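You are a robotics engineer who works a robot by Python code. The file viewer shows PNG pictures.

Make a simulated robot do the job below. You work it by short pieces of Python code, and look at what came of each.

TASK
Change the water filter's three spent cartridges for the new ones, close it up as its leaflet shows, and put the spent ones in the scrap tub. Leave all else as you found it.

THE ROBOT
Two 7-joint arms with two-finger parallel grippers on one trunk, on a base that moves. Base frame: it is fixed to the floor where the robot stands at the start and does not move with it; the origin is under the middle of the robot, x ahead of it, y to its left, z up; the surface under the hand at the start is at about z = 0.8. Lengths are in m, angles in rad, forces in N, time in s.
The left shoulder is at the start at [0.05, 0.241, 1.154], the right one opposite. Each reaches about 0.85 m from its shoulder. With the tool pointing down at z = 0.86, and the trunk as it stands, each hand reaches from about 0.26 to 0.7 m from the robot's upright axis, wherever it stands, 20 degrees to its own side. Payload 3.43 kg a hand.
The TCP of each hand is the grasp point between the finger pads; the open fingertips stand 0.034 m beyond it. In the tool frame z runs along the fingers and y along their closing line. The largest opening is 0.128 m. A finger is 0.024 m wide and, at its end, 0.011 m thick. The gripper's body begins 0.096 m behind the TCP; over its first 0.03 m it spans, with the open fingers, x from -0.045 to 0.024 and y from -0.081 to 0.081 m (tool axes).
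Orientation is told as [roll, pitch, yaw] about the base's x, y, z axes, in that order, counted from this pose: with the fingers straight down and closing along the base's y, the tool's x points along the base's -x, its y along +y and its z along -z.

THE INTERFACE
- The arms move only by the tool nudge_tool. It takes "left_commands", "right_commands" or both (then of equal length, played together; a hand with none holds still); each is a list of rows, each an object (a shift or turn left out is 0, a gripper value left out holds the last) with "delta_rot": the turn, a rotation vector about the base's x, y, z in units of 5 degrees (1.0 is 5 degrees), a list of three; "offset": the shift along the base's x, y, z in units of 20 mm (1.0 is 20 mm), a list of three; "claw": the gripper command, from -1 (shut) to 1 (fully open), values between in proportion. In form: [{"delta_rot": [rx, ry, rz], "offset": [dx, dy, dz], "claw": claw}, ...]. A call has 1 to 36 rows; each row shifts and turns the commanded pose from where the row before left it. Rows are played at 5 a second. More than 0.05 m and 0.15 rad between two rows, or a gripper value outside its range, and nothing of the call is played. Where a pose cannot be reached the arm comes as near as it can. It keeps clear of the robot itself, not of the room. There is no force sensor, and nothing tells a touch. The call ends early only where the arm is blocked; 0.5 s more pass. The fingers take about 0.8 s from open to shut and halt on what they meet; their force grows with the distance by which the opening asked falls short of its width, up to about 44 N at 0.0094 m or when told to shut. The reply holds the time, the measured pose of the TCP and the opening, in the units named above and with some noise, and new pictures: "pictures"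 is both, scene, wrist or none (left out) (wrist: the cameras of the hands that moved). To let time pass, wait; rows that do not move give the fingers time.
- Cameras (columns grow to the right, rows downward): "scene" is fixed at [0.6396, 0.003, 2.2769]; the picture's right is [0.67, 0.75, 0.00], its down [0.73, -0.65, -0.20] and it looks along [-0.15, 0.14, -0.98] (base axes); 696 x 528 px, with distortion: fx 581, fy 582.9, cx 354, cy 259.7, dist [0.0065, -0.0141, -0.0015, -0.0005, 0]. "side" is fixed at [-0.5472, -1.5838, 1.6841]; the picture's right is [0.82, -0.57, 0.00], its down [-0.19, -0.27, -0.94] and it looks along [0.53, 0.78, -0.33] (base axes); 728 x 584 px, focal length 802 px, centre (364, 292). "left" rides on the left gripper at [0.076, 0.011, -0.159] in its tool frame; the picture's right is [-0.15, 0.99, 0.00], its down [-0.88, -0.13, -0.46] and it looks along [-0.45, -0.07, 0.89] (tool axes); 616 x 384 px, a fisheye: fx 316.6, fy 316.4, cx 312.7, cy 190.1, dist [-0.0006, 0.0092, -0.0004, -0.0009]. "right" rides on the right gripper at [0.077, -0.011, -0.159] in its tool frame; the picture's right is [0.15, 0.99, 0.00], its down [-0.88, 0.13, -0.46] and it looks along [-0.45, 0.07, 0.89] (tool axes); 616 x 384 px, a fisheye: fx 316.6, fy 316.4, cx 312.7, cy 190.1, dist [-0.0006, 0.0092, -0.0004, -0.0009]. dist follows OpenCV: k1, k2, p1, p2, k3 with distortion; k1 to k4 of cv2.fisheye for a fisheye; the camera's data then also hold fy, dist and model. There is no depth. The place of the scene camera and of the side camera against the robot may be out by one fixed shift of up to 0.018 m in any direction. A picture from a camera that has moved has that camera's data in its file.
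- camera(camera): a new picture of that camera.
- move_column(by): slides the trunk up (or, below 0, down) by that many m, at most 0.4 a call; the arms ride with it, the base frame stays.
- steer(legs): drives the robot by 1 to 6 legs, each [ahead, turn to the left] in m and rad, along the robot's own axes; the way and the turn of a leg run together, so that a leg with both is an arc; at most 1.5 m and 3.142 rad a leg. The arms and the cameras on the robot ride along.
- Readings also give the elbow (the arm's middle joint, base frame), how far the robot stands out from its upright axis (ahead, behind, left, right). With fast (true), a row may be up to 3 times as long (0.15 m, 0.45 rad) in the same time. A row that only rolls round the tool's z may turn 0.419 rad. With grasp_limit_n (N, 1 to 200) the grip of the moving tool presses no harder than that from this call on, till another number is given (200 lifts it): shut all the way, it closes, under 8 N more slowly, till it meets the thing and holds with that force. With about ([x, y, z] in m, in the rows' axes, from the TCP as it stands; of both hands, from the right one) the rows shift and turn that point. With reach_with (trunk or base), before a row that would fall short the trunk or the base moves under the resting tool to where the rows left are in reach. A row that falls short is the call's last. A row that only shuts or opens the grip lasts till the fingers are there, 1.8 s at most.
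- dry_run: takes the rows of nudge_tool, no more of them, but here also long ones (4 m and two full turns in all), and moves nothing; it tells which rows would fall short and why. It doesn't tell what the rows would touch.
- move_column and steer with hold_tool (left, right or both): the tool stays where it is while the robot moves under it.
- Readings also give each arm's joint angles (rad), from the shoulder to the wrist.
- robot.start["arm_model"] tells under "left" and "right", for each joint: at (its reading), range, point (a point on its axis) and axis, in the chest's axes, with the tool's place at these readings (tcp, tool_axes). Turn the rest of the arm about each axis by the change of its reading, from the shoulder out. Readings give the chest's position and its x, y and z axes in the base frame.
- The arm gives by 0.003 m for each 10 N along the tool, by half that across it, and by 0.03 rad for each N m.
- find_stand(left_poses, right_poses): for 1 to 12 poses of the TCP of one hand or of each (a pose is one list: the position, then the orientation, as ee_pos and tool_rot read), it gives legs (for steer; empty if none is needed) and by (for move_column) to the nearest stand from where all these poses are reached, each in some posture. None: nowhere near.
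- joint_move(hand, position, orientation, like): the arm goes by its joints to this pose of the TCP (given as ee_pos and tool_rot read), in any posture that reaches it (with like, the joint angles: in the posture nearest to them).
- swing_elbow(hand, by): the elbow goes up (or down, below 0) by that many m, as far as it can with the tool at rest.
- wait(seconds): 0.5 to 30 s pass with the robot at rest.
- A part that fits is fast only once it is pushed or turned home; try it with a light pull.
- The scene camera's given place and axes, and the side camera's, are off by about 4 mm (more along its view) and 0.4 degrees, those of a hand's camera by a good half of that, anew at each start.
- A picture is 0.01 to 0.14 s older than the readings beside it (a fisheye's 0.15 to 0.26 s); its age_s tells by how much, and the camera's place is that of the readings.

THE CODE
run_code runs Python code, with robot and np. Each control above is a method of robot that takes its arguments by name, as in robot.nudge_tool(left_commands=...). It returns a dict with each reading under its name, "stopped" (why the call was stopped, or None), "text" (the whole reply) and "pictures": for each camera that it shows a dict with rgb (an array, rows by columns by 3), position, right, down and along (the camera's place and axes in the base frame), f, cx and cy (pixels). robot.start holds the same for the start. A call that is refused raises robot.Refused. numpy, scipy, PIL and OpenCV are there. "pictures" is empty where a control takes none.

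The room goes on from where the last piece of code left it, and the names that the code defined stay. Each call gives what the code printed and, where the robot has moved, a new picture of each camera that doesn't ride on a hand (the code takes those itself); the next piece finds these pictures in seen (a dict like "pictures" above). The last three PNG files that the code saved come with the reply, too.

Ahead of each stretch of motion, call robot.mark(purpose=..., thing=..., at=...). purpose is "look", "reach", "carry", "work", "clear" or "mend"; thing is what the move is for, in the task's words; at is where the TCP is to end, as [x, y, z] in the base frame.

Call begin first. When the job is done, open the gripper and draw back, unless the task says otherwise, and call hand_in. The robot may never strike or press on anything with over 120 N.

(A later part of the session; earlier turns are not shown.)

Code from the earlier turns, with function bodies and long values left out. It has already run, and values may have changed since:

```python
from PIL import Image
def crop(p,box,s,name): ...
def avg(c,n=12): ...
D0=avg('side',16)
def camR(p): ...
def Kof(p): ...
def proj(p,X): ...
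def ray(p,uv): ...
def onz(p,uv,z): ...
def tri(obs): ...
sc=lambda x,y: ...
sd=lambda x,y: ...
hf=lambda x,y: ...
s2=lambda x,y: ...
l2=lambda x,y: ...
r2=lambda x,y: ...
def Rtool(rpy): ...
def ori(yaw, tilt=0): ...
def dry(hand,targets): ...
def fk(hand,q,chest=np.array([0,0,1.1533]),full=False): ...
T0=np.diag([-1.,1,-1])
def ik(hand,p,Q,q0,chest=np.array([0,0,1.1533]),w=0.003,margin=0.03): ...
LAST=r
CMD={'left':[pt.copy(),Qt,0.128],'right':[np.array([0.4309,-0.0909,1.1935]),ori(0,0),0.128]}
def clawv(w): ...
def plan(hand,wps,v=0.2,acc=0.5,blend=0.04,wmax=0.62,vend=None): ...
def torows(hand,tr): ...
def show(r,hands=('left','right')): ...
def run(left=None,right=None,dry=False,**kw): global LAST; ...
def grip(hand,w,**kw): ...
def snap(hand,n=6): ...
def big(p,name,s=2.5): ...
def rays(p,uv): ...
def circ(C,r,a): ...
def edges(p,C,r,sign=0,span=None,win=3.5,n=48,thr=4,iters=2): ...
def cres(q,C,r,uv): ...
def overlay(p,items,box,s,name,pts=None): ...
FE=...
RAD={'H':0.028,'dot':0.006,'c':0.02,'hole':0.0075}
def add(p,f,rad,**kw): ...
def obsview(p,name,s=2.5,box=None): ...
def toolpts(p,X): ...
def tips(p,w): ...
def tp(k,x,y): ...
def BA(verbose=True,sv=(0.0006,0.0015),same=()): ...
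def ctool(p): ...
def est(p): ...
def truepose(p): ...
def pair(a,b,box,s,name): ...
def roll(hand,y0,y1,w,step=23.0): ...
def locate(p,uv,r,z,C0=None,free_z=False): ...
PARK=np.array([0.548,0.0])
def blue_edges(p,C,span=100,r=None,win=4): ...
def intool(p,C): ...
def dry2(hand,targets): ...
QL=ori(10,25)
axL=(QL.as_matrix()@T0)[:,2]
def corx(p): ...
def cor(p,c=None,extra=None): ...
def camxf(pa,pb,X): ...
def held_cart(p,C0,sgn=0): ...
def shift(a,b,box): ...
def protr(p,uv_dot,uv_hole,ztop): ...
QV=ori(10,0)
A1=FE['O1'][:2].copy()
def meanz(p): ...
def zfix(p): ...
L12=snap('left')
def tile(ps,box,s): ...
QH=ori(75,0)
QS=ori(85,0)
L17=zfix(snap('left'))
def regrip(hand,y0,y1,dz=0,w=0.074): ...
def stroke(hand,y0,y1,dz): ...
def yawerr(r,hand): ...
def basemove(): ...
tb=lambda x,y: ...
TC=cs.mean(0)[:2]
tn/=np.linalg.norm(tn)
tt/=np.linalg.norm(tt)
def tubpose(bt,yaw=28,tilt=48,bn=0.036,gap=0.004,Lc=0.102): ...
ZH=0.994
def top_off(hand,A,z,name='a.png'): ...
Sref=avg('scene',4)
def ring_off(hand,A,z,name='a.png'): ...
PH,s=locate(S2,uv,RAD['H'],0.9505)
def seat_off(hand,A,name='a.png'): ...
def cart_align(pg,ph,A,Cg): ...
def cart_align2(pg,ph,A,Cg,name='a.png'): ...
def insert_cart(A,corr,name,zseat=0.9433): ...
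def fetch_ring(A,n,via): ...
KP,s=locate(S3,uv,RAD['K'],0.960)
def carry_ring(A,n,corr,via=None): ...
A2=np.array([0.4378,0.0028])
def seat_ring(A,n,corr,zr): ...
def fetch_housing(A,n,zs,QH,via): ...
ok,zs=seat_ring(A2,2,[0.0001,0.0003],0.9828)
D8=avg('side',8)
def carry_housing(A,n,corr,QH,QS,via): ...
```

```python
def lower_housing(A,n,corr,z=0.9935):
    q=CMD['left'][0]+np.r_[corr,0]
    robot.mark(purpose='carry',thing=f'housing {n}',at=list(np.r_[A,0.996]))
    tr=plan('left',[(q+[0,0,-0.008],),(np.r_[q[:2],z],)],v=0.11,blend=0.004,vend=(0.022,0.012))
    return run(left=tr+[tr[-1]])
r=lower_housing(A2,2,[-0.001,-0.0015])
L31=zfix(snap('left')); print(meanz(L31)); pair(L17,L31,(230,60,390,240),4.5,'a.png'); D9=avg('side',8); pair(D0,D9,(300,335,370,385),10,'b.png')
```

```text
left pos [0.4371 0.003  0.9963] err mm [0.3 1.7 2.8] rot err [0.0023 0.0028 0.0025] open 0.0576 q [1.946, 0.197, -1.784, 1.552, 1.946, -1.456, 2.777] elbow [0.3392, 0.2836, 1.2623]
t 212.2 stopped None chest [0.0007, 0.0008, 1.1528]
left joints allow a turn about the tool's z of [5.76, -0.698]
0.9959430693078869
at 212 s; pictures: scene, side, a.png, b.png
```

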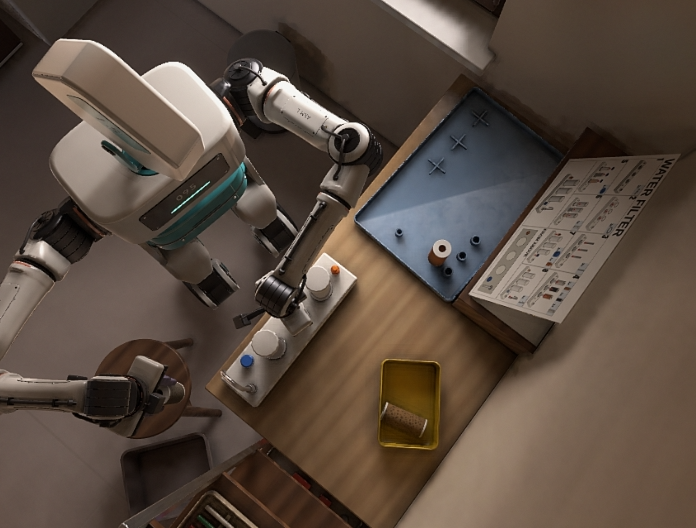

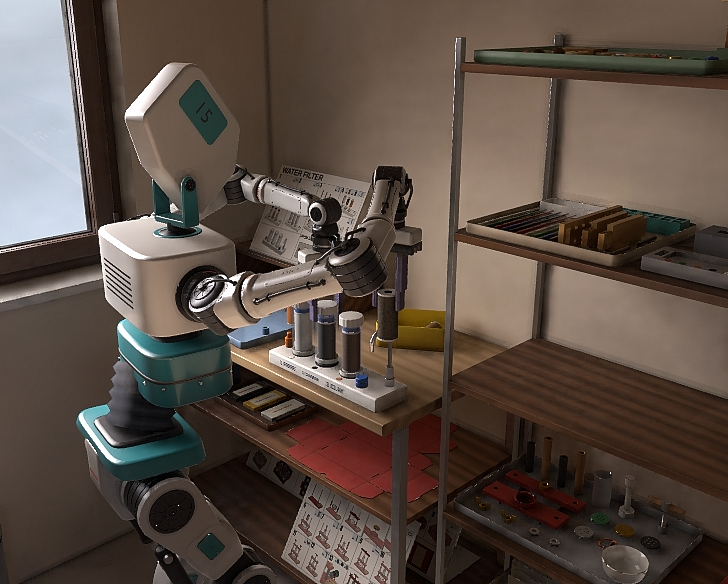

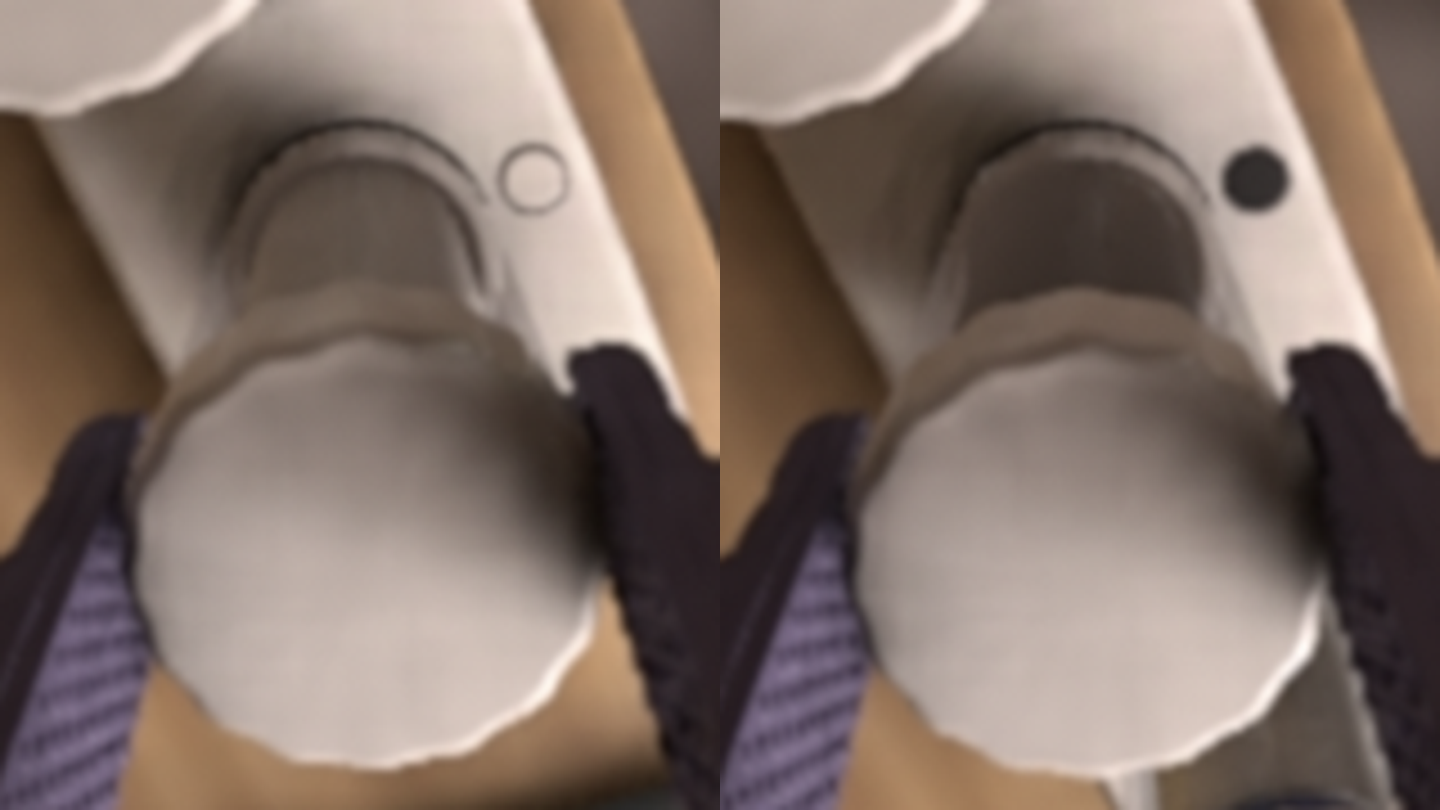

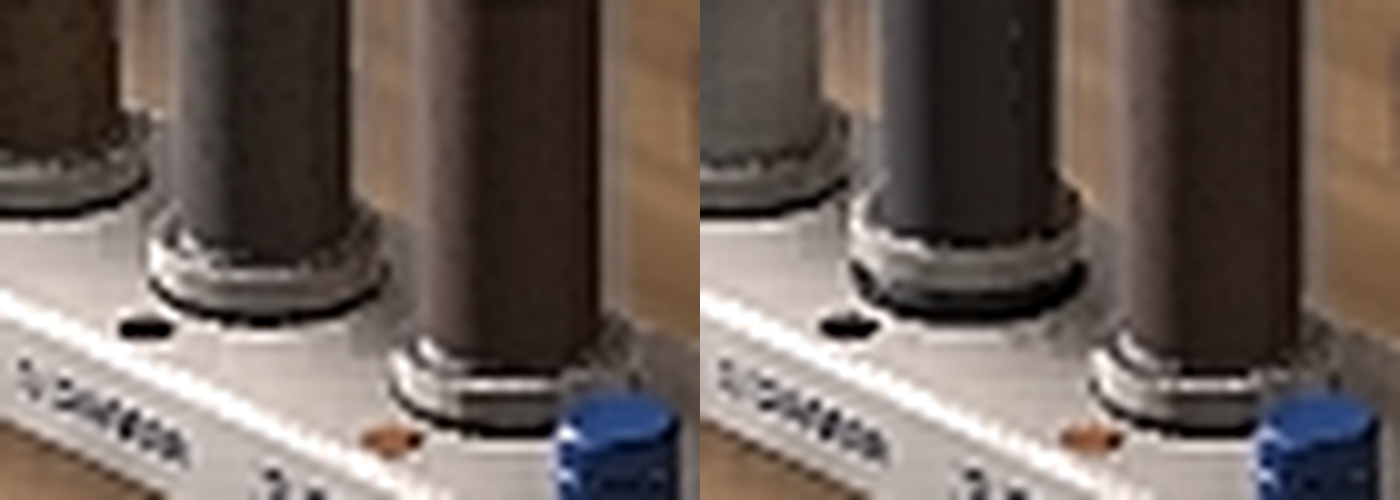

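```python
def regrip2(hand,y0,y1,d=(0,0,0),w=0.074):
    p=CMD[hand][0].copy(); Q=CMD[hand][1]
    run(**{hand:[(p,Q,w)]})
    tr=roll(hand,y0,y1,w); tr[0]=(p+d,ori(y0+np.sign(y1-y0)*7,0),w); tr=[(p+d,a[1],w) for a in tr]
    if abs((tr[1][1]*tr[0][1].inv()).magnitude())>0.41: tr.insert(1,(p+d,ori(y0+np.sign(y1-y0)*18,0),w))
    run(**{hand:tr}); return grip(hand,0.04)
def screw_on(A,n,y0,d,box):
    global Sref
    robot.mark(purpose='work',thing=f'housing {n}',at=list(np.r_[A,0.990]))
    z0=LAST['left_ee_pos'][2]
    r=run(left=roll('left',y0,y0-255,0.04)); print('== sank',z0-r['left_ee_pos'][2],'yawerr',yawerr(r,'left'))
    if z0-r['left_ee_pos'][2]<0.0007: print('thread not caught?'); return None
    regrip2('left',y0-255,y0,np.array(d))
    r=run(left=stroke('left',y0,y0-255,-0.002)); print('== yawerr',yawerr(r,'left'))
    regrip2('left',y0-255,y0)
    tr=stroke('left',y0,y0-195,-0.0015); p=tr[-1][0]; tr+=[(p,ori(y0-a,0),0.04) for a in (203,208)]
    Sref=avg('scene',3)
    r=run(left=tr); yaw=y0-208; e=yawerr(r,'left'); print('== total 718 yawerr',e)
    for st in [[4,8],[4],[4],[4],[4],[5],[5],[5],[5]]:
        if e>0.02: break
        r=run(left=[(p,ori(yaw-a,0),0.04) for a in st]); yaw-=st[-1]; e=yawerr(r,'left'); b=shift(Sref,avg('scene',3),box)
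        print('== total',510+y0-yaw,'yawerr',round(e,4),'base',b)
        if np.abs(b).max()>0.6: break
    return p,yaw,e
res=screw_on(A2,2,85,[0.0006,0.0012,0],(228,372,272,408))
D9=avg('side',8); pair(D0,D9,(300,335,370,385),10,'b.png')
```

```text
left pos [0.4378 0.0045 0.9941] err mm [1.  3.2 0.6] rot err [-0.0055  0.0021  0.0051] open 0.0573 q [1.702, 0.223, -1.492, 1.566, 1.702, -1.676, -1.607] elbow [0.3535, 0.288, 1.194]
t 215.2 stopped None chest [0.0006, -0.0004, 1.1527]
left joints allow a turn about the tool's z of [1.396, -4.712]
== sank 0.0021999999999999797 yawerr 0.005067214054474281
left pos [0.4367 0.0025 0.9914] err mm [-0.1  1.2 -2.1] rot err [-0.0005  0.003  -0.0049] open 0.0745 q [1.7, 0.223, -1.492, 1.571, 1.702, -1.674, -1.611] elbow [0.3532, 0.2891, 1.1942]
t 215.9 stopped None chest [0.0002, -0.0006, 1.1527]
left joints allow a turn about the tool's z of [1.396, -4.712]
left pos [0.4367 0.0019 0.9925] err mm [-0.7 -0.6 -1. ] rot err [0.0005 0.006  0.0045] open 0.0745 q [1.939, 0.204, -1.782, 1.56, 1.941, -1.452, 2.786] elbow [0.3362, 0.2854, 1.2551]
t 219.1 stopped None chest [0.0, 0.0, 1.1505]
left joints allow a turn about the tool's z of [5.76, -0.698]
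left pos [0.4365 0.0014 0.9919] err mm [-0.9 -1.1 -1.6] rot err [0.0004 0.005  0.0005] open 0.0576 q [1.939, 0.204, -1.78, 1.559, 1.939, -1.452, 2.777] elbow [0.337, 0.2869, 1.2564]
t 219.8 stopped None chest [0.0003, 0.0, 1.1505]
left joints allow a turn about the tool's z of [5.76, -0.698]
left pos [0.4376 0.0026 0.9887] err mm [ 0.2  0.1 -2.8] rot err [-0.0026 -0.0025  0.0011] open 0.0577 q [1.705, 0.225, -1.503, 1.569, 1.702, -1.665, -1.611] elbow [0.3557, 0.2894, 1.193]
t 222.8 stopped None chest [0.0001, 0.0002, 1.1517]
left joints allow a turn about the tool's z of [1.396, -4.712]
== yawerr 0.0010567272423218533
left pos [0.4377 0.0011 0.9909] err mm [ 0.3 -1.4 -0.6] rot err [-0.0039 -0.0007 -0.0019] open 0.0736 q [1.705, 0.223, -1.503, 1.569, 1.702, -1.663, -1.611] elbow [0.352, 0.2889, 1.1965]
t 223.3 stopped None chest [-0.0003, -0.0001, 1.1517]
left joints allow a turn about the tool's z of [1.396, -4.712]
left pos [0.4371 0.002  0.9914] err mm [-0.3 -0.5 -0.1] rot err [0.0023 0.0038 0.0045] open 0.0736 q [1.937, 0.202, -1.78, 1.56, 1.936, -1.454, 2.786] elbow [0.3381, 0.2831, 1.2584]
t 226.5 stopped None chest [0.0004, 0.0005, 1.1502]
left joints allow a turn about the tool's z of [5.76, -0.698]
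left pos [0.4364 0.0025 0.9895] err mm [-1.  0. -2.] rot err [ 0.0022  0.0018 -0.0045] open 0.0579 q [1.936, 0.202, -1.78, 1.56, 1.934, -1.454, 2.779] elbow [0.3389, 0.2845, 1.2546]
t 227.2 stopped None chest [0.0004, 0.0005, 1.1502]
left joints allow a turn about the tool's z of [5.76, -0.698]
left pos [0.4372 0.0033 0.988 ] err mm [-0.2  0.8 -2. ] rot err [-0.0028 -0.0006 -0.0012] open 0.0579 q [1.724, 0.225, -1.525, 1.569, 1.721, -1.648, -0.796] elbow [0.354, 0.2924, 1.1966]
t 230.0 stopped None chest [0.0008, 0.0002, 1.1509]
left joints allow a turn about the tool's z of [2.094, -3.84]
== total 718 yawerr -0.0012430192169617421
left pos [0.4372 0.0033 0.9879] err mm [-0.2  0.8 -2.1] rot err [-0.0028 -0.0002  0.0124] open 0.0579 q [1.737, 0.225, -1.536, 1.567, 1.733, -1.639, -0.925] elbow [0.3509, 0.2884, 1.199]
t 230.7 stopped None chest [-0.0009, -0.0005, 1.1492]
left joints allow a turn about the tool's z of [1.92, -4.014]
== total 726 yawerr 0.0124 base [0.0553 0.0268]
left pos [0.4372 0.0032 0.9879] err mm [-0.2  0.7 -2.1] rot err [-0.0028 -0.      0.0182] open 0.0579 q [1.731, 0.225, -1.531, 1.566, 1.728, -1.644, -0.99] elbow [0.3514, 0.2901, 1.1965]
t 231.3 stopped None chest [-0.0009, -0.0006, 1.1492]
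left joints allow a turn about the tool's z of [1.92, -4.538]
== total 730 yawerr 0.0182 base [0.042  0.0116]
left pos [0.4375 0.0035 0.9879] err mm [ 0.1  1.  -2.1] rot err [-0.0027  0.0016  0.029 ] open 0.0578 q [1.728, 0.225, -1.525, 1.564, 1.726, -1.648, -1.049] elbow [0.3532, 0.2919, 1.1982]
t 231.8 stopped None chest [-0.0009, -0.0005, 1.1492]
left joints allow a turn about the tool's z of [1.92, -4.538]
== total 734 yawerr 0.029 base [0.0551 0.0224]
at 232 s; pictures: scene, side, b.png
```

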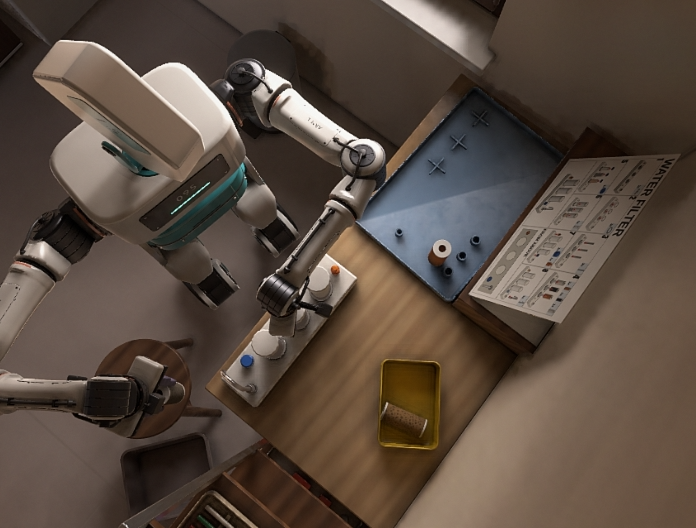

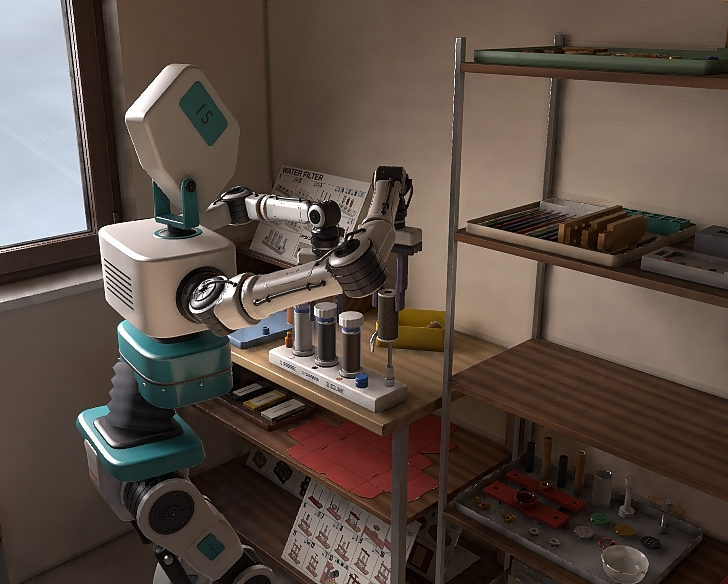

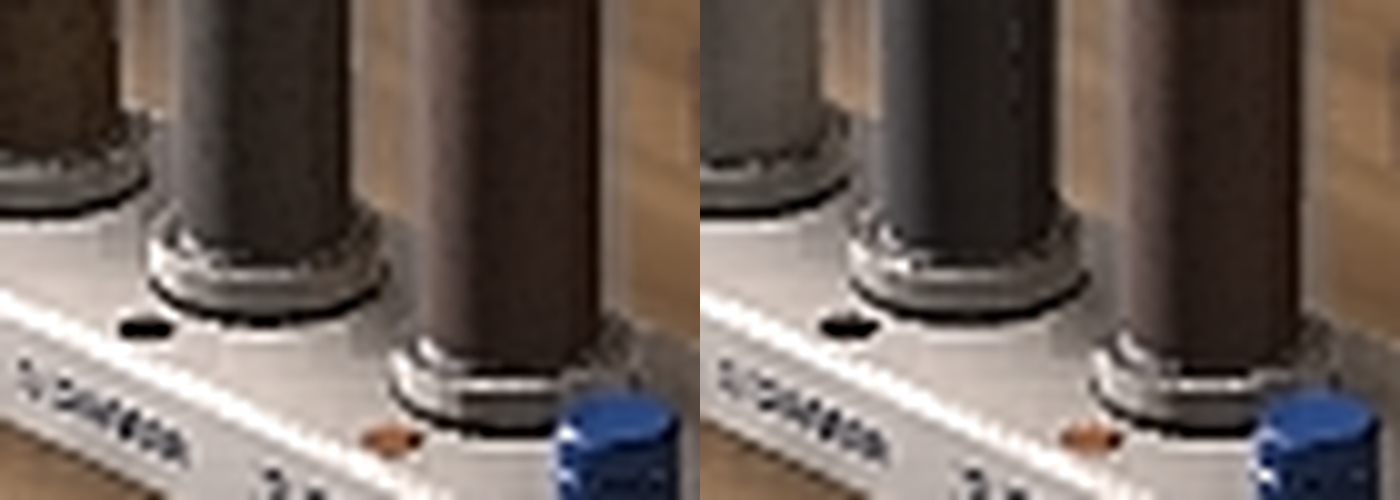

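```python
def finish_housing(A,n,p,yaw):
    Qf=ori(yaw+1.7,0); z0=LAST['left_ee_pos'][2]; zc=z0+0.0038
    r=run(left=[(np.r_[p[:2],zc],Qf,0.04)]*2); rise=r['left_ee_pos'][2]-z0; print('== rise under pull',rise)
    assert rise<0.002
    robot.mark(purpose='clear',thing=f'housing {n}',at=list(np.r_[A,1.06]))
    p=np.r_[p[:2],z0+0.0005]; run(left=[(p,Qf,0.04),(p,Qf,0.074),(p,Qf,0.074)]); return p
p=finish_housing(A2,2,res[0],res[1])
g=np.r_[FE['cO'][:2],0.895]
robot.mark(purpose='reach',thing='new orange cartridge',at=list(g))
tr=plan('left',[(p+[0,0,0.07],ori(-125,0)),([0.44,0.20,1.09],ori(-60,8)),(g-axL*0.13,ori(4,24),0.072),(g,QL,0.072)],v=0.18,wmax=0.72,blend=[0.025,0.06,0.05],vend=(0.03,0.007))
print(len(tr)); run(left=tr+[tr[-1]])
L32=zfix(snap('left')); uv=edges(L32,FE['cO'],RAD['c'],sign=1,span=80,win=6); Co,s=locate(L32,uv,RAD['c'],0.909,free_z=True); print(Co,s,truepose(L32)[0])
overlay(L32,[(Co,RAD['c'])],(170,0,450,290),3,'a.png',uv)
S4=avg('scene',6); S4['hand']='scene'; crop(S4,(365,345,460,462),9,'b.png')
```

```text
left pos [0.4375 0.0035 0.9879] err mm [ 0.1  1.  -3.8] rot err [-0.0028  0.0015 -0.0017] open 0.0578 q [1.728, 0.225, -1.525, 1.566, 1.726, -1.649, -1.047] elbow [0.3532, 0.2919, 1.1982]
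t 232.2 stopped None chest [0.0018, -0.0008, 1.1492]
left joints allow a turn about the tool's z of [1.92, -4.538]
== rise under pull 0.0
left pos [0.4367 0.0024 0.9857] err mm [-0.7 -0.1 -2.7] rot err [-0.0027  0.0029 -0.0047] open 0.0738 q [1.723, 0.223, -1.527, 1.567, 1.721, -1.646, -1.047] elbow [0.3551, 0.2907, 1.1973]
t 233.3 stopped None chest [0.0005, -0.0006, 1.1491]
left joints allow a turn about the tool's z of [1.92, -4.538]
25
left pos [0.5507 0.3691 0.8943] err mm [-1.1 -0.4 -0.7] rot err [0.0005 0.0025 0.0019] open 0.0727 q [1.567, 1.121, -1.709, 1.754, 1.199, -1.147, 0.909] elbow [0.2069, 0.5109, 1.1493]
t 238.9 stopped None chest [-0.0002, -0.001, 1.153]
left joints allow a turn about the tool's z of [3.84, -2.094]
[0.5522 0.3687 0.9095] 0.10707519121397059 [0.5502 0.3684 0.894 ]
at 239 s; pictures: scene, side, a.png, b.png
```

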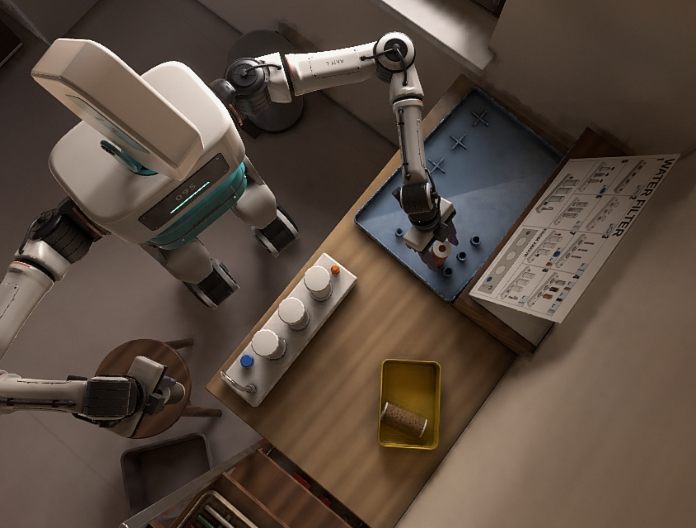

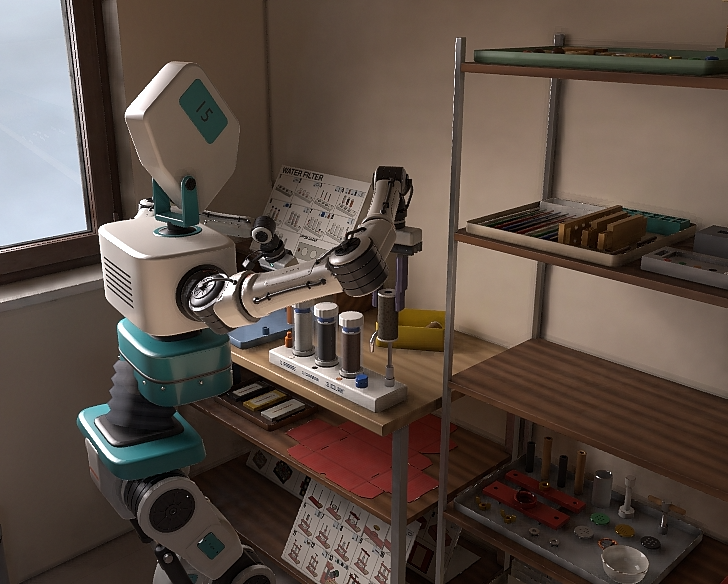

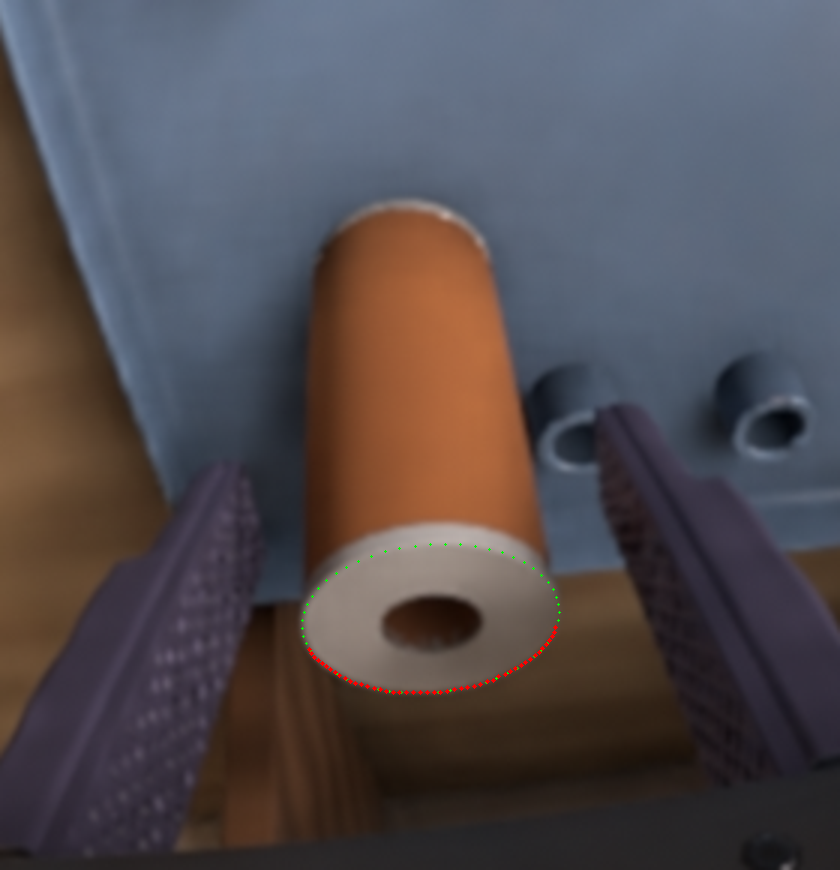

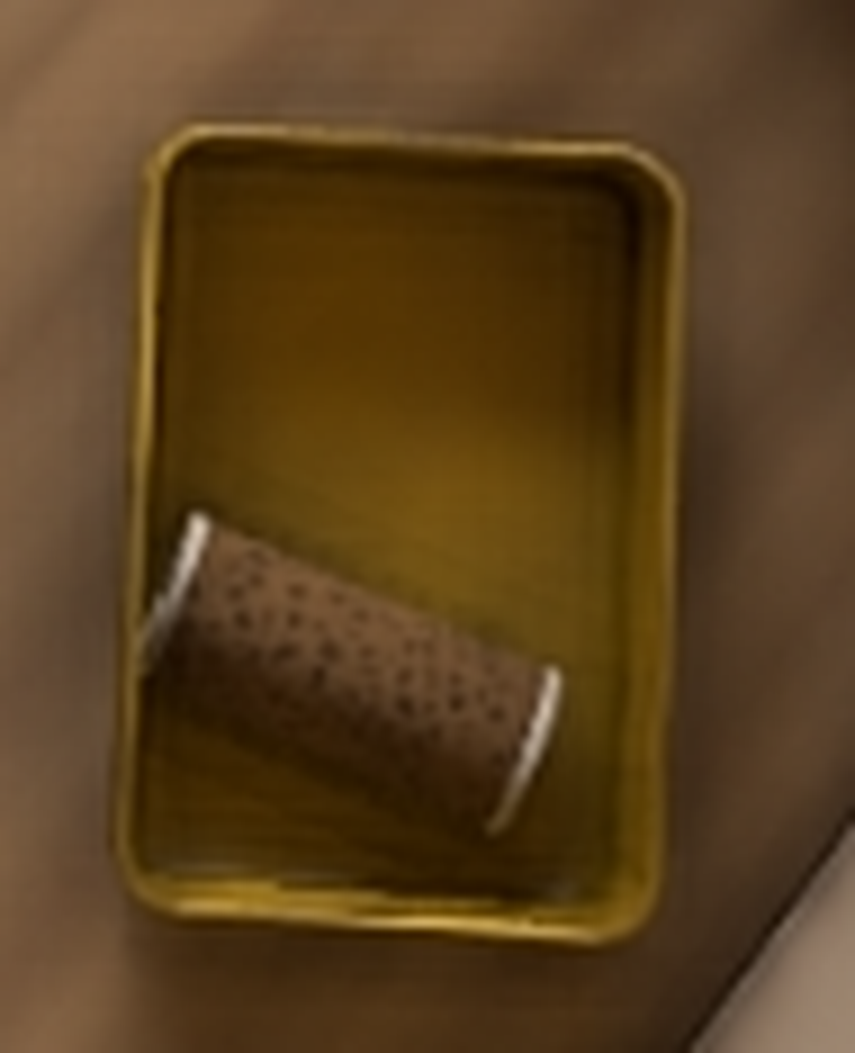

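```python
from PIL import Image
print(CMD)
S=robot.camera(camera='scene')['pictures']['scene']
Image.fromarray(S['rgb']).resize((1392,1056),Image.LANCZOS).save('s.png')
```

```text
{'left': [array([0.5518, 0.3695, 0.895 ]), Rotation.from_matrix(array([[ 0.8925, -0.1736, -0.4162],
                            [ 0.1574,  0.9848, -0.0734],
                            [ 0.4226,  0.    ,  0.9063]])), 0.072], 'right': [array([ 0.41, -0.29,  1.12]), Rotation.from_matrix(array([[ 0.9063, -0.4226,  0.    ],
                            [ 0.4226,  0.9063,  0.    ],
                            [ 0.    ,  0.    ,  1.    ]])), 0.03]}
at 239 s; pictures: s.png
```

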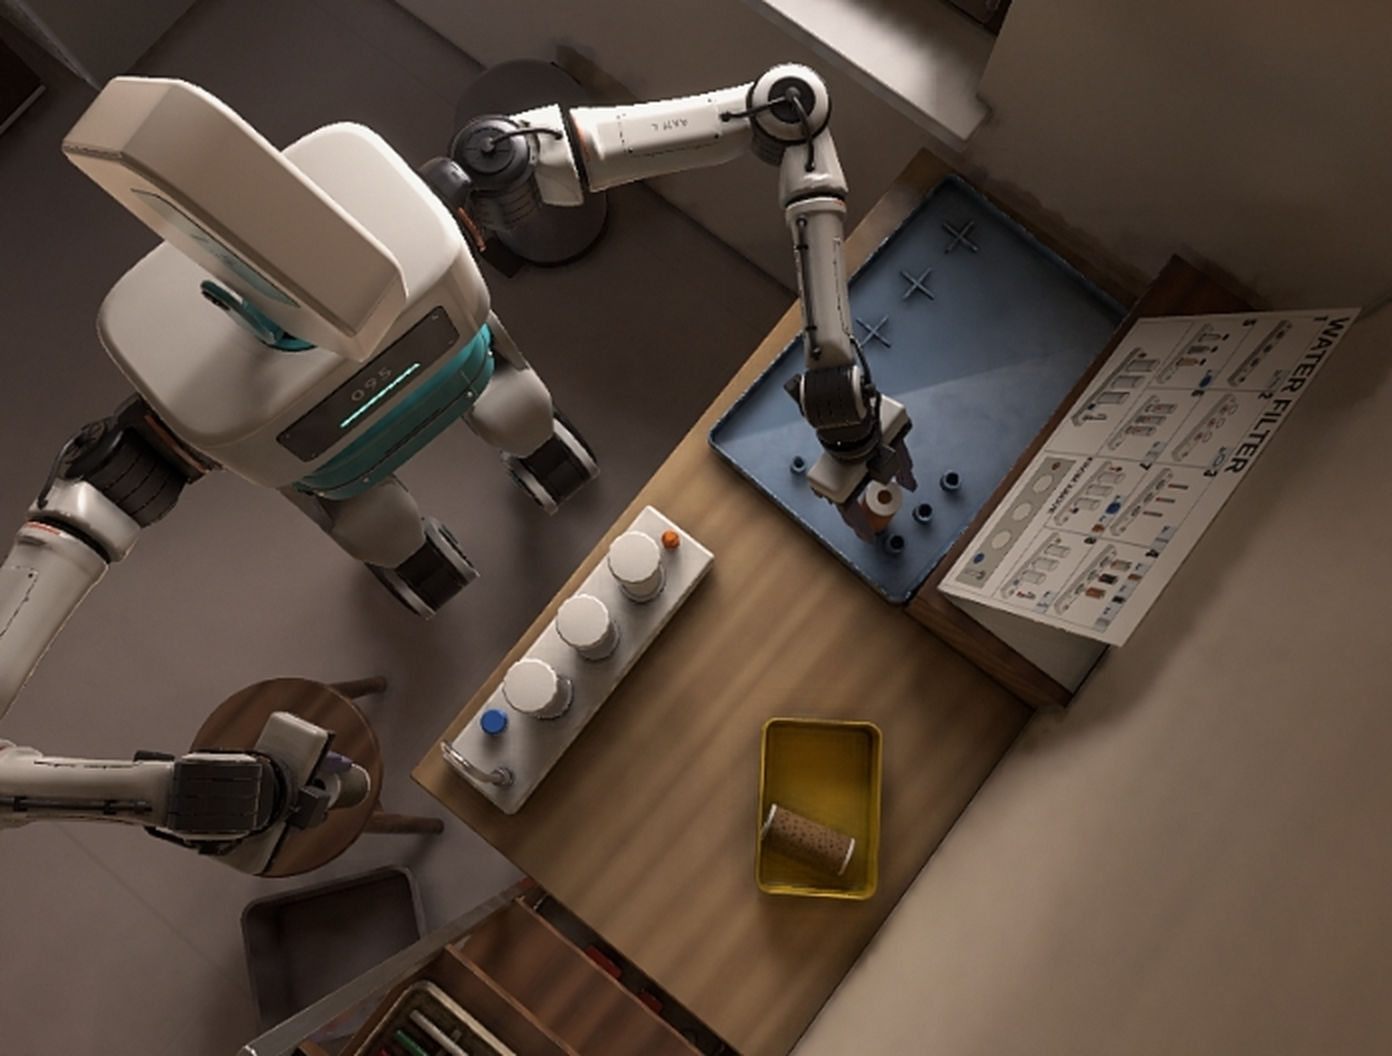

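```python
crop(S,(350,335,470,470),8,'t.png')
print(TC,tn,tt)
```

```text
[0.7701 0.0693] [0.6997 0.7145] [ 0.7111 -0.7031]
at 239 s; pictures: t.png
```

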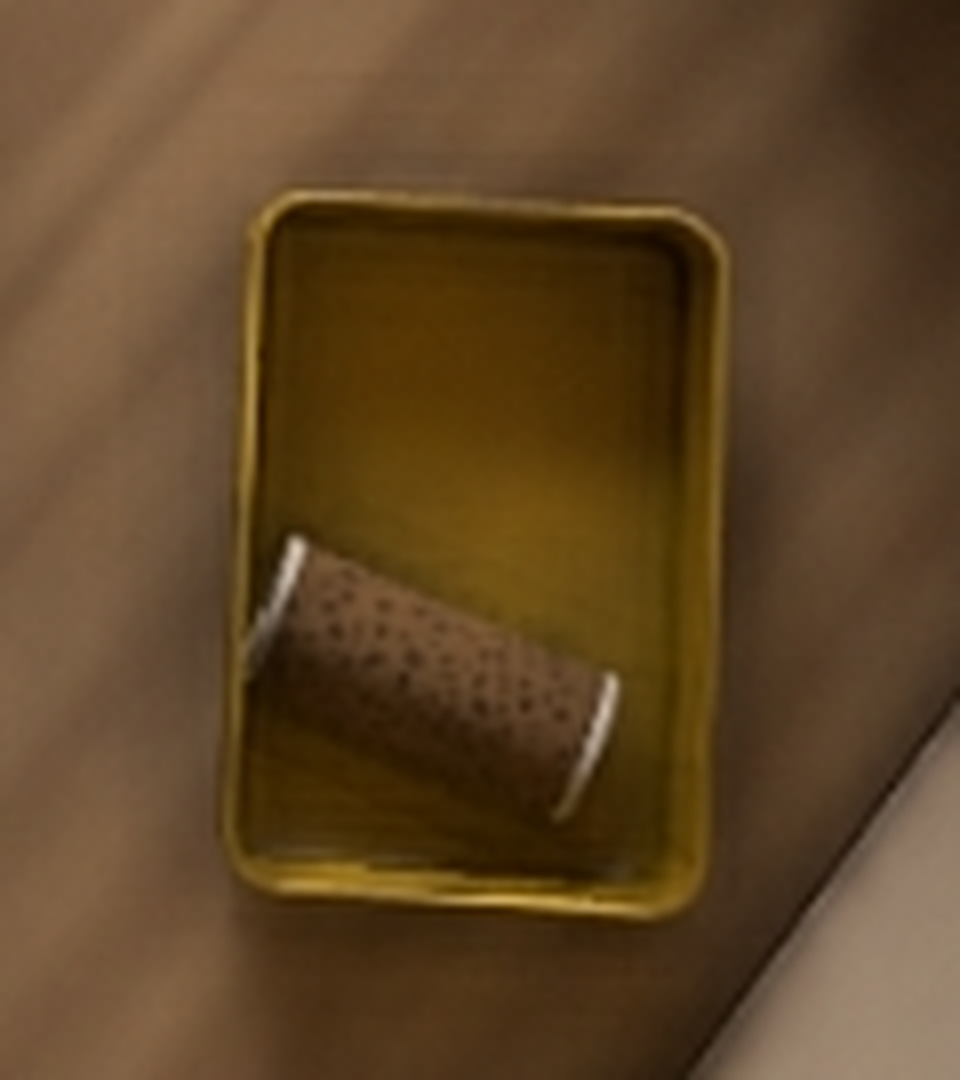

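```python
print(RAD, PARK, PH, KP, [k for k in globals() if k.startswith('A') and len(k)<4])
S=avg('scene',6); S['hand']='scene'
def onz(p,uv,z):
    q=cor(p); d=rays(q,np.array(uv,float)); return q['position']+d*((z-q['position'][2])/d[:,2])[:,None]
def tub(X): return np.c_[(X[:,:2]-TC)@tn,(X[:,:2]-TC)@tt]
px=lambda u:(np.array(u,float)+0.5)/8-0.5+[350,335]
for z in (0.84,0.85,0.86):
    print(z,'rim',tub(onz(S,px([(252,400),(722,400),(235,760),(712,760),(480,197),(480,900)]),z)).round(4).tolist())
print('floor',tub(onz(S,px([(685,300),(670,800),(480,238)]),0.803)).round(4).tolist())
print('cart',tub(onz(S,px([(297,537),(247,678),(615,677),(555,820)]),0.8255)).round(4).tolist())
print(LAST['text'][:1500])
```

```text
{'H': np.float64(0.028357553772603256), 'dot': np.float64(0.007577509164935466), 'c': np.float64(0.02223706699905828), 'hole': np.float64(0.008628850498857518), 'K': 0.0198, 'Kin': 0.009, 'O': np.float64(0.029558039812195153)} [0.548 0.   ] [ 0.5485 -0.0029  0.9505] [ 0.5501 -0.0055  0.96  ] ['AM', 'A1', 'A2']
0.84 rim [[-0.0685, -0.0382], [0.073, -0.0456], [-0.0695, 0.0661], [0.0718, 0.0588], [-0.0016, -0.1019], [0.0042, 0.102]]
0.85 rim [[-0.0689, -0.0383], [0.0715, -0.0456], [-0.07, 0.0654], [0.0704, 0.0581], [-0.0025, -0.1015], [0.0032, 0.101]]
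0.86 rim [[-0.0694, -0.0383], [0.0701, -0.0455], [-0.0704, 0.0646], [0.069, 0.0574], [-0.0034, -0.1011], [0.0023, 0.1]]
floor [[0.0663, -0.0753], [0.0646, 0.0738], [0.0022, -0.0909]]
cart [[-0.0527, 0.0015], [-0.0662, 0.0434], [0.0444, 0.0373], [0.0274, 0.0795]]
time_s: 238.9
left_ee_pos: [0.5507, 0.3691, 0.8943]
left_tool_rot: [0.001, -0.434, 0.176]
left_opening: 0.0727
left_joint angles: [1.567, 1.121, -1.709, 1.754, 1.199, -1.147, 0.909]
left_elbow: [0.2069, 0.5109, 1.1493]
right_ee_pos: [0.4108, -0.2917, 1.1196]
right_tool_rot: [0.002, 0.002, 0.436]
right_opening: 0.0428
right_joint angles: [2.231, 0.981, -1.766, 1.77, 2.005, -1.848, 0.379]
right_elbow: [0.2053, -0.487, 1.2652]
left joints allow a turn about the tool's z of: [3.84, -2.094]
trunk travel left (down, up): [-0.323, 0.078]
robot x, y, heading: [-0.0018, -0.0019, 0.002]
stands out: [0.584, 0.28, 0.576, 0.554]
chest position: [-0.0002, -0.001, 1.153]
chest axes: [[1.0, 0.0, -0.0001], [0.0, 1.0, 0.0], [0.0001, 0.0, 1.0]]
at 239 s; pictures: none, as the robot has not moved
```

```python
A3=np.array([0.4525,-0.0857]); print(A1,A2)
P_,Q_,B=tubpose(0.001,yaw=30,bn=0.046); print(P_,B)
tr=plan('right',[([0.47,-0.13,1.125],ori(26,10)),([0.67,-0.02,1.05],ori(29,42)),(P_+[-0.004,0,0.055],Q_),(P_,Q_)],v=0.19,blend=[0.07,0.05,0.025],vend=(0.04,0.008))
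print(len(tr)); 
for p,Q,w in tr:
    ax=(Q.as_matrix()@T0)[:,2]; print(p.round(3),(p+ax*0.102).round(3))
d=run(right=tr,dry=True)
print(dry2('right',[([0.47,-0.13,1.125],ori(26,10)),([0.67,-0.02,1.05],ori(29,42)),(P_,Q_),(P_+[-0.03,-0.015,0.10],ori(24,42)),([0.58,-0.05,1.09],ori(-20,18)),(np.r_[A3,1.075],ori(-78,0)),(np.r_[A3,0.991],ori(-85,0)),(np.r_[A3,0.991],ori(40,0)),(np.r_[A3,0.991],ori(165,0))]))
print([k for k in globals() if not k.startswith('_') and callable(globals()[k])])
```

```text
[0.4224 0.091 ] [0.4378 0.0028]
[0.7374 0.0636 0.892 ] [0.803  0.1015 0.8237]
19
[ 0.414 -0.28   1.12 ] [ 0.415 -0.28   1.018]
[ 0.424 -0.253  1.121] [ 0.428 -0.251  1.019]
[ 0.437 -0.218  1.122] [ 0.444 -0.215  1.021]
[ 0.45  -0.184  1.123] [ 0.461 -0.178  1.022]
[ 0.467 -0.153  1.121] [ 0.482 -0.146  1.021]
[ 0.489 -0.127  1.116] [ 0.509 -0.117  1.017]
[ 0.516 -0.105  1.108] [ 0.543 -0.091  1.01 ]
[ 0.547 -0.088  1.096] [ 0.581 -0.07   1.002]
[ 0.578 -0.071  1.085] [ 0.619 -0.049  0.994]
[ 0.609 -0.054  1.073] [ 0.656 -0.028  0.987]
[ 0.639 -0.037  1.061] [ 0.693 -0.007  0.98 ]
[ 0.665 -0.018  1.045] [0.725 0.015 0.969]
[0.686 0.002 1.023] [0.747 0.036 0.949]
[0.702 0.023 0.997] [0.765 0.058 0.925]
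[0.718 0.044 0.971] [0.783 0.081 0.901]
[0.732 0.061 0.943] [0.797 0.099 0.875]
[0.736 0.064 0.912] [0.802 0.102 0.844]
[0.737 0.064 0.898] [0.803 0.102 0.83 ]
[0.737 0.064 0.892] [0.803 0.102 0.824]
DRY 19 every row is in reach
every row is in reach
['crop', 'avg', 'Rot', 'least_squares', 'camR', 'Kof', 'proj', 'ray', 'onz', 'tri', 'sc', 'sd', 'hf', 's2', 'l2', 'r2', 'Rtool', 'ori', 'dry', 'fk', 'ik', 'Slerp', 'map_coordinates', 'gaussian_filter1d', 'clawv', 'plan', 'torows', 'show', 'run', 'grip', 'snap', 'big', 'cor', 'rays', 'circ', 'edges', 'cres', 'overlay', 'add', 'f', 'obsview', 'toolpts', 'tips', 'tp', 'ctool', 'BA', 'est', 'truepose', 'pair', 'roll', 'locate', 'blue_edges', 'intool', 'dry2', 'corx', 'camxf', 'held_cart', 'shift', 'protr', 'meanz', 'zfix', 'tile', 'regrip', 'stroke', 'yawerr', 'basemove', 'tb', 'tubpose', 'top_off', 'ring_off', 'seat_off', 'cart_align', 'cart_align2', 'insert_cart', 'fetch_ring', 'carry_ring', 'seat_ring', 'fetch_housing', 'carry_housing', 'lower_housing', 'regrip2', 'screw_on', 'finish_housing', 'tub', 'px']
at 239 s; pictures: scene, side
```

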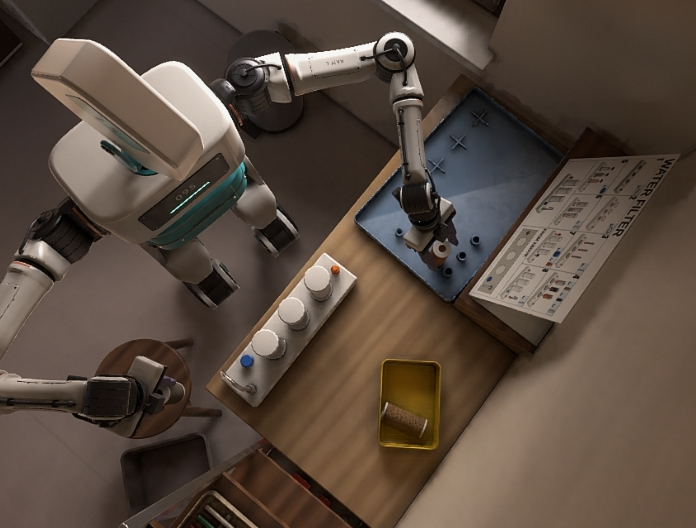

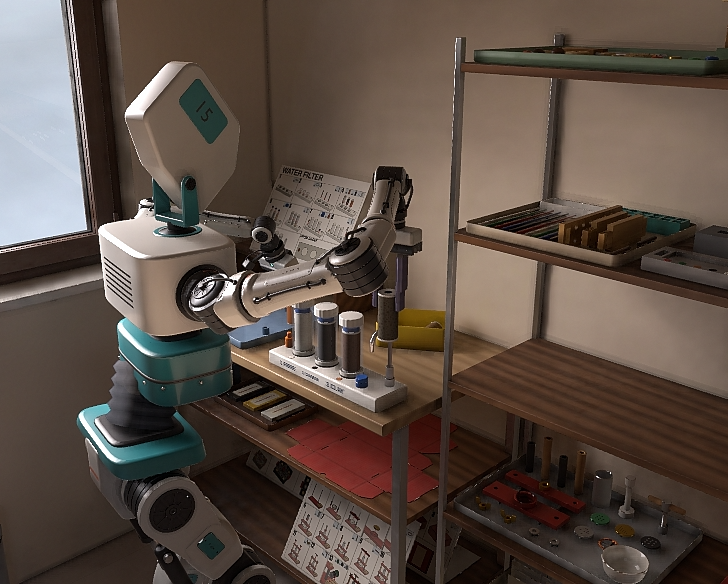

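```python
robot.mark(purpose='carry',thing='spent cartridge 2',at=list(P_))
r=run(right=tr)
pw=snap('right',3); big(pw,'a.png',2)
S1=avg('scene',3); crop(S1,(330,315,490,480),6,'t.png')
```

```text
right pos [0.7374 0.0604 0.8921] err mm [ 0.  -3.2  0.1] rot err [0.0028 0.0059 0.0033] open 0.0428 q [1.47, -0.042, -1.82, 0.696, 1.395, -0.531, 0.407] elbow [0.3583, -0.211, 1.1168]
t 243.1 stopped None chest [0.0, -0.001, 1.1526]
right joints allow a turn about the tool's z of [2.618, -3.316]
at 243 s; pictures: scene, side, a.png, t.png
```

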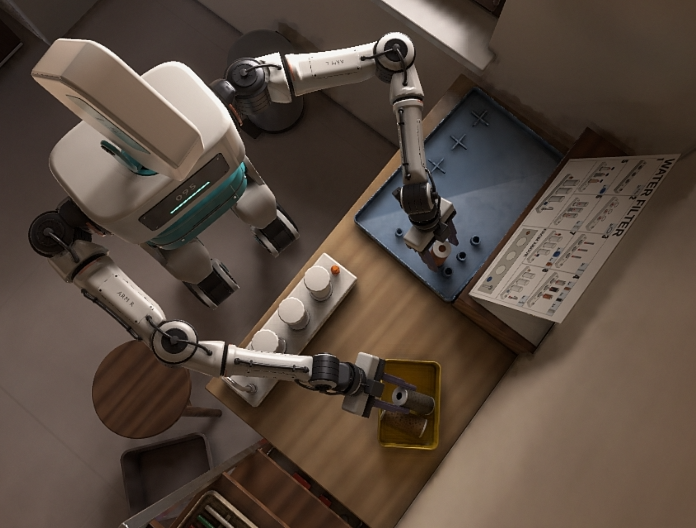

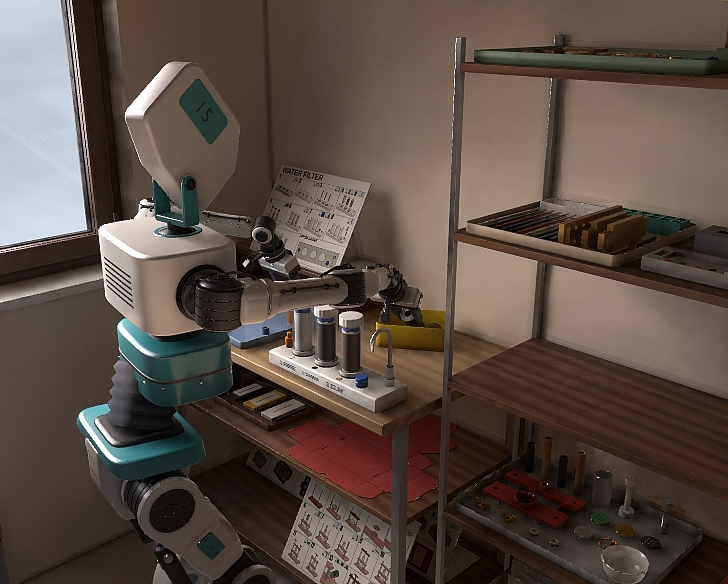

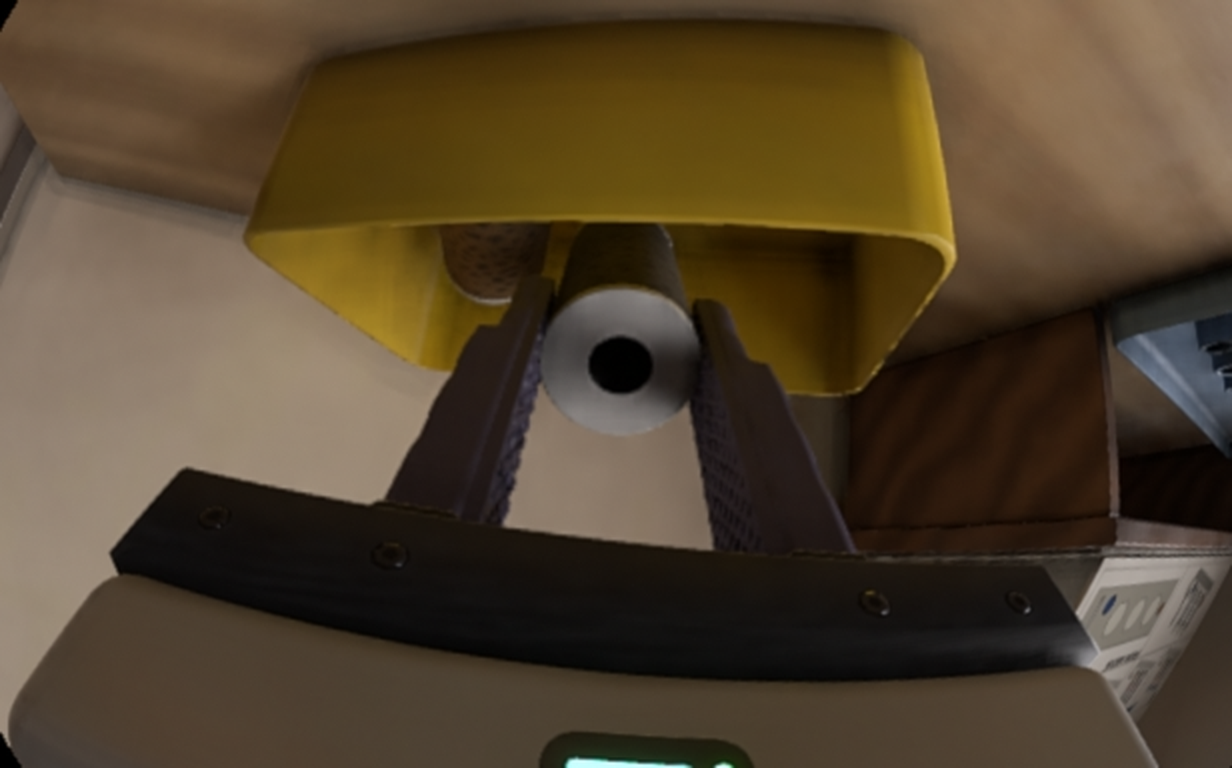

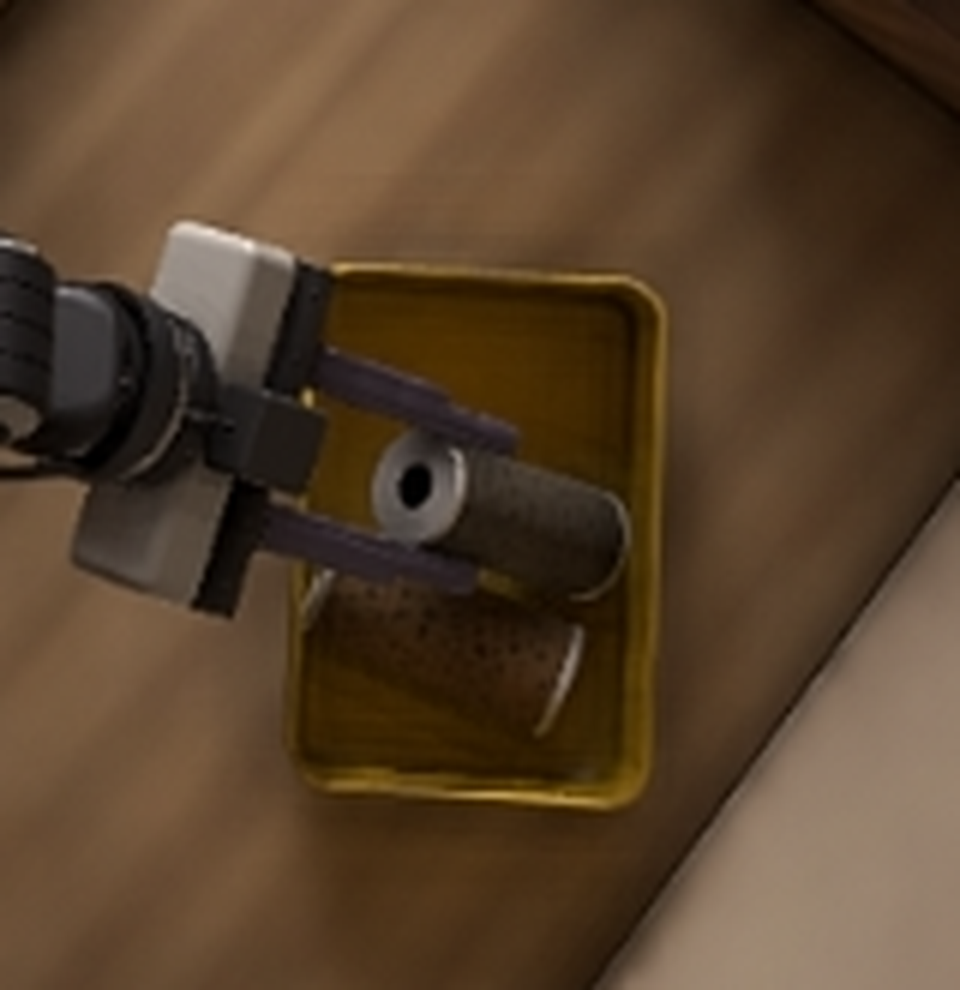

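```python
robot.mark(purpose='clear',thing='spent cartridge 2',at=list(P_+[-0.03,-0.015,0.10]))
run(right=[(P_,Q_,0.060)]*3)
robot.mark(purpose='reach',thing='housing 3',at=list(np.r_[A3,0.991]))
tr=plan('right',[(P_+[-0.03,-0.015,0.10],ori(24,42)),([0.58,-0.04,1.09],ori(-20,18),0.075),(np.r_[A3,1.075],ori(-78,0)),(np.r_[A3,0.991],ori(-85,0))],v=0.19,wmax=0.68,blend=[0.04,0.05,0.025],vend=(0.025,0.005))
print(len(tr))
r=run(right=tr+[tr[-1]])
p,off=top_off('right',A3,ZH)
S1=avg('scene',3); crop(S1,(330,315,490,480),6,'t.png')
```

```text
right pos [0.7376 0.0615 0.8925] err mm [ 0.2 -2.1  0.5] rot err [-0.0033 -0.001   0.0037] open 0.0599 q [1.473, -0.042, -1.827, 0.702, 1.381, -0.531, 0.422] elbow [0.3554, -0.2093, 1.1182]
t 244.2 stopped None chest [-0.0002, -0.001, 1.1527]
right joints allow a turn about the tool's z of [2.618, -3.316]
22
right pos [ 0.4529 -0.0871  0.9923] err mm [ 0.4 -1.4  1.3] rot err [-0.0028 -0.0023  0.0025] open 0.0749 q [1.984, 0.431, -1.859, 1.677, 1.932, -1.435, 2.648] elbow [0.316, -0.3524, 1.2631]
t 249.0 stopped None chest [0.0002, 0.0002, 1.1515]
right joints allow a turn about the tool's z of [0.349, -5.585]
top [ 0.4517 -0.0842  0.994 ] 0.58 tcp [ 0.4522 -0.0863  0.9922] world off [-0.4548  2.067 ] tool [ 2.0966 -0.2609 -1.7727]
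at 249 s; pictures: scene, side, a.png, t.png
```

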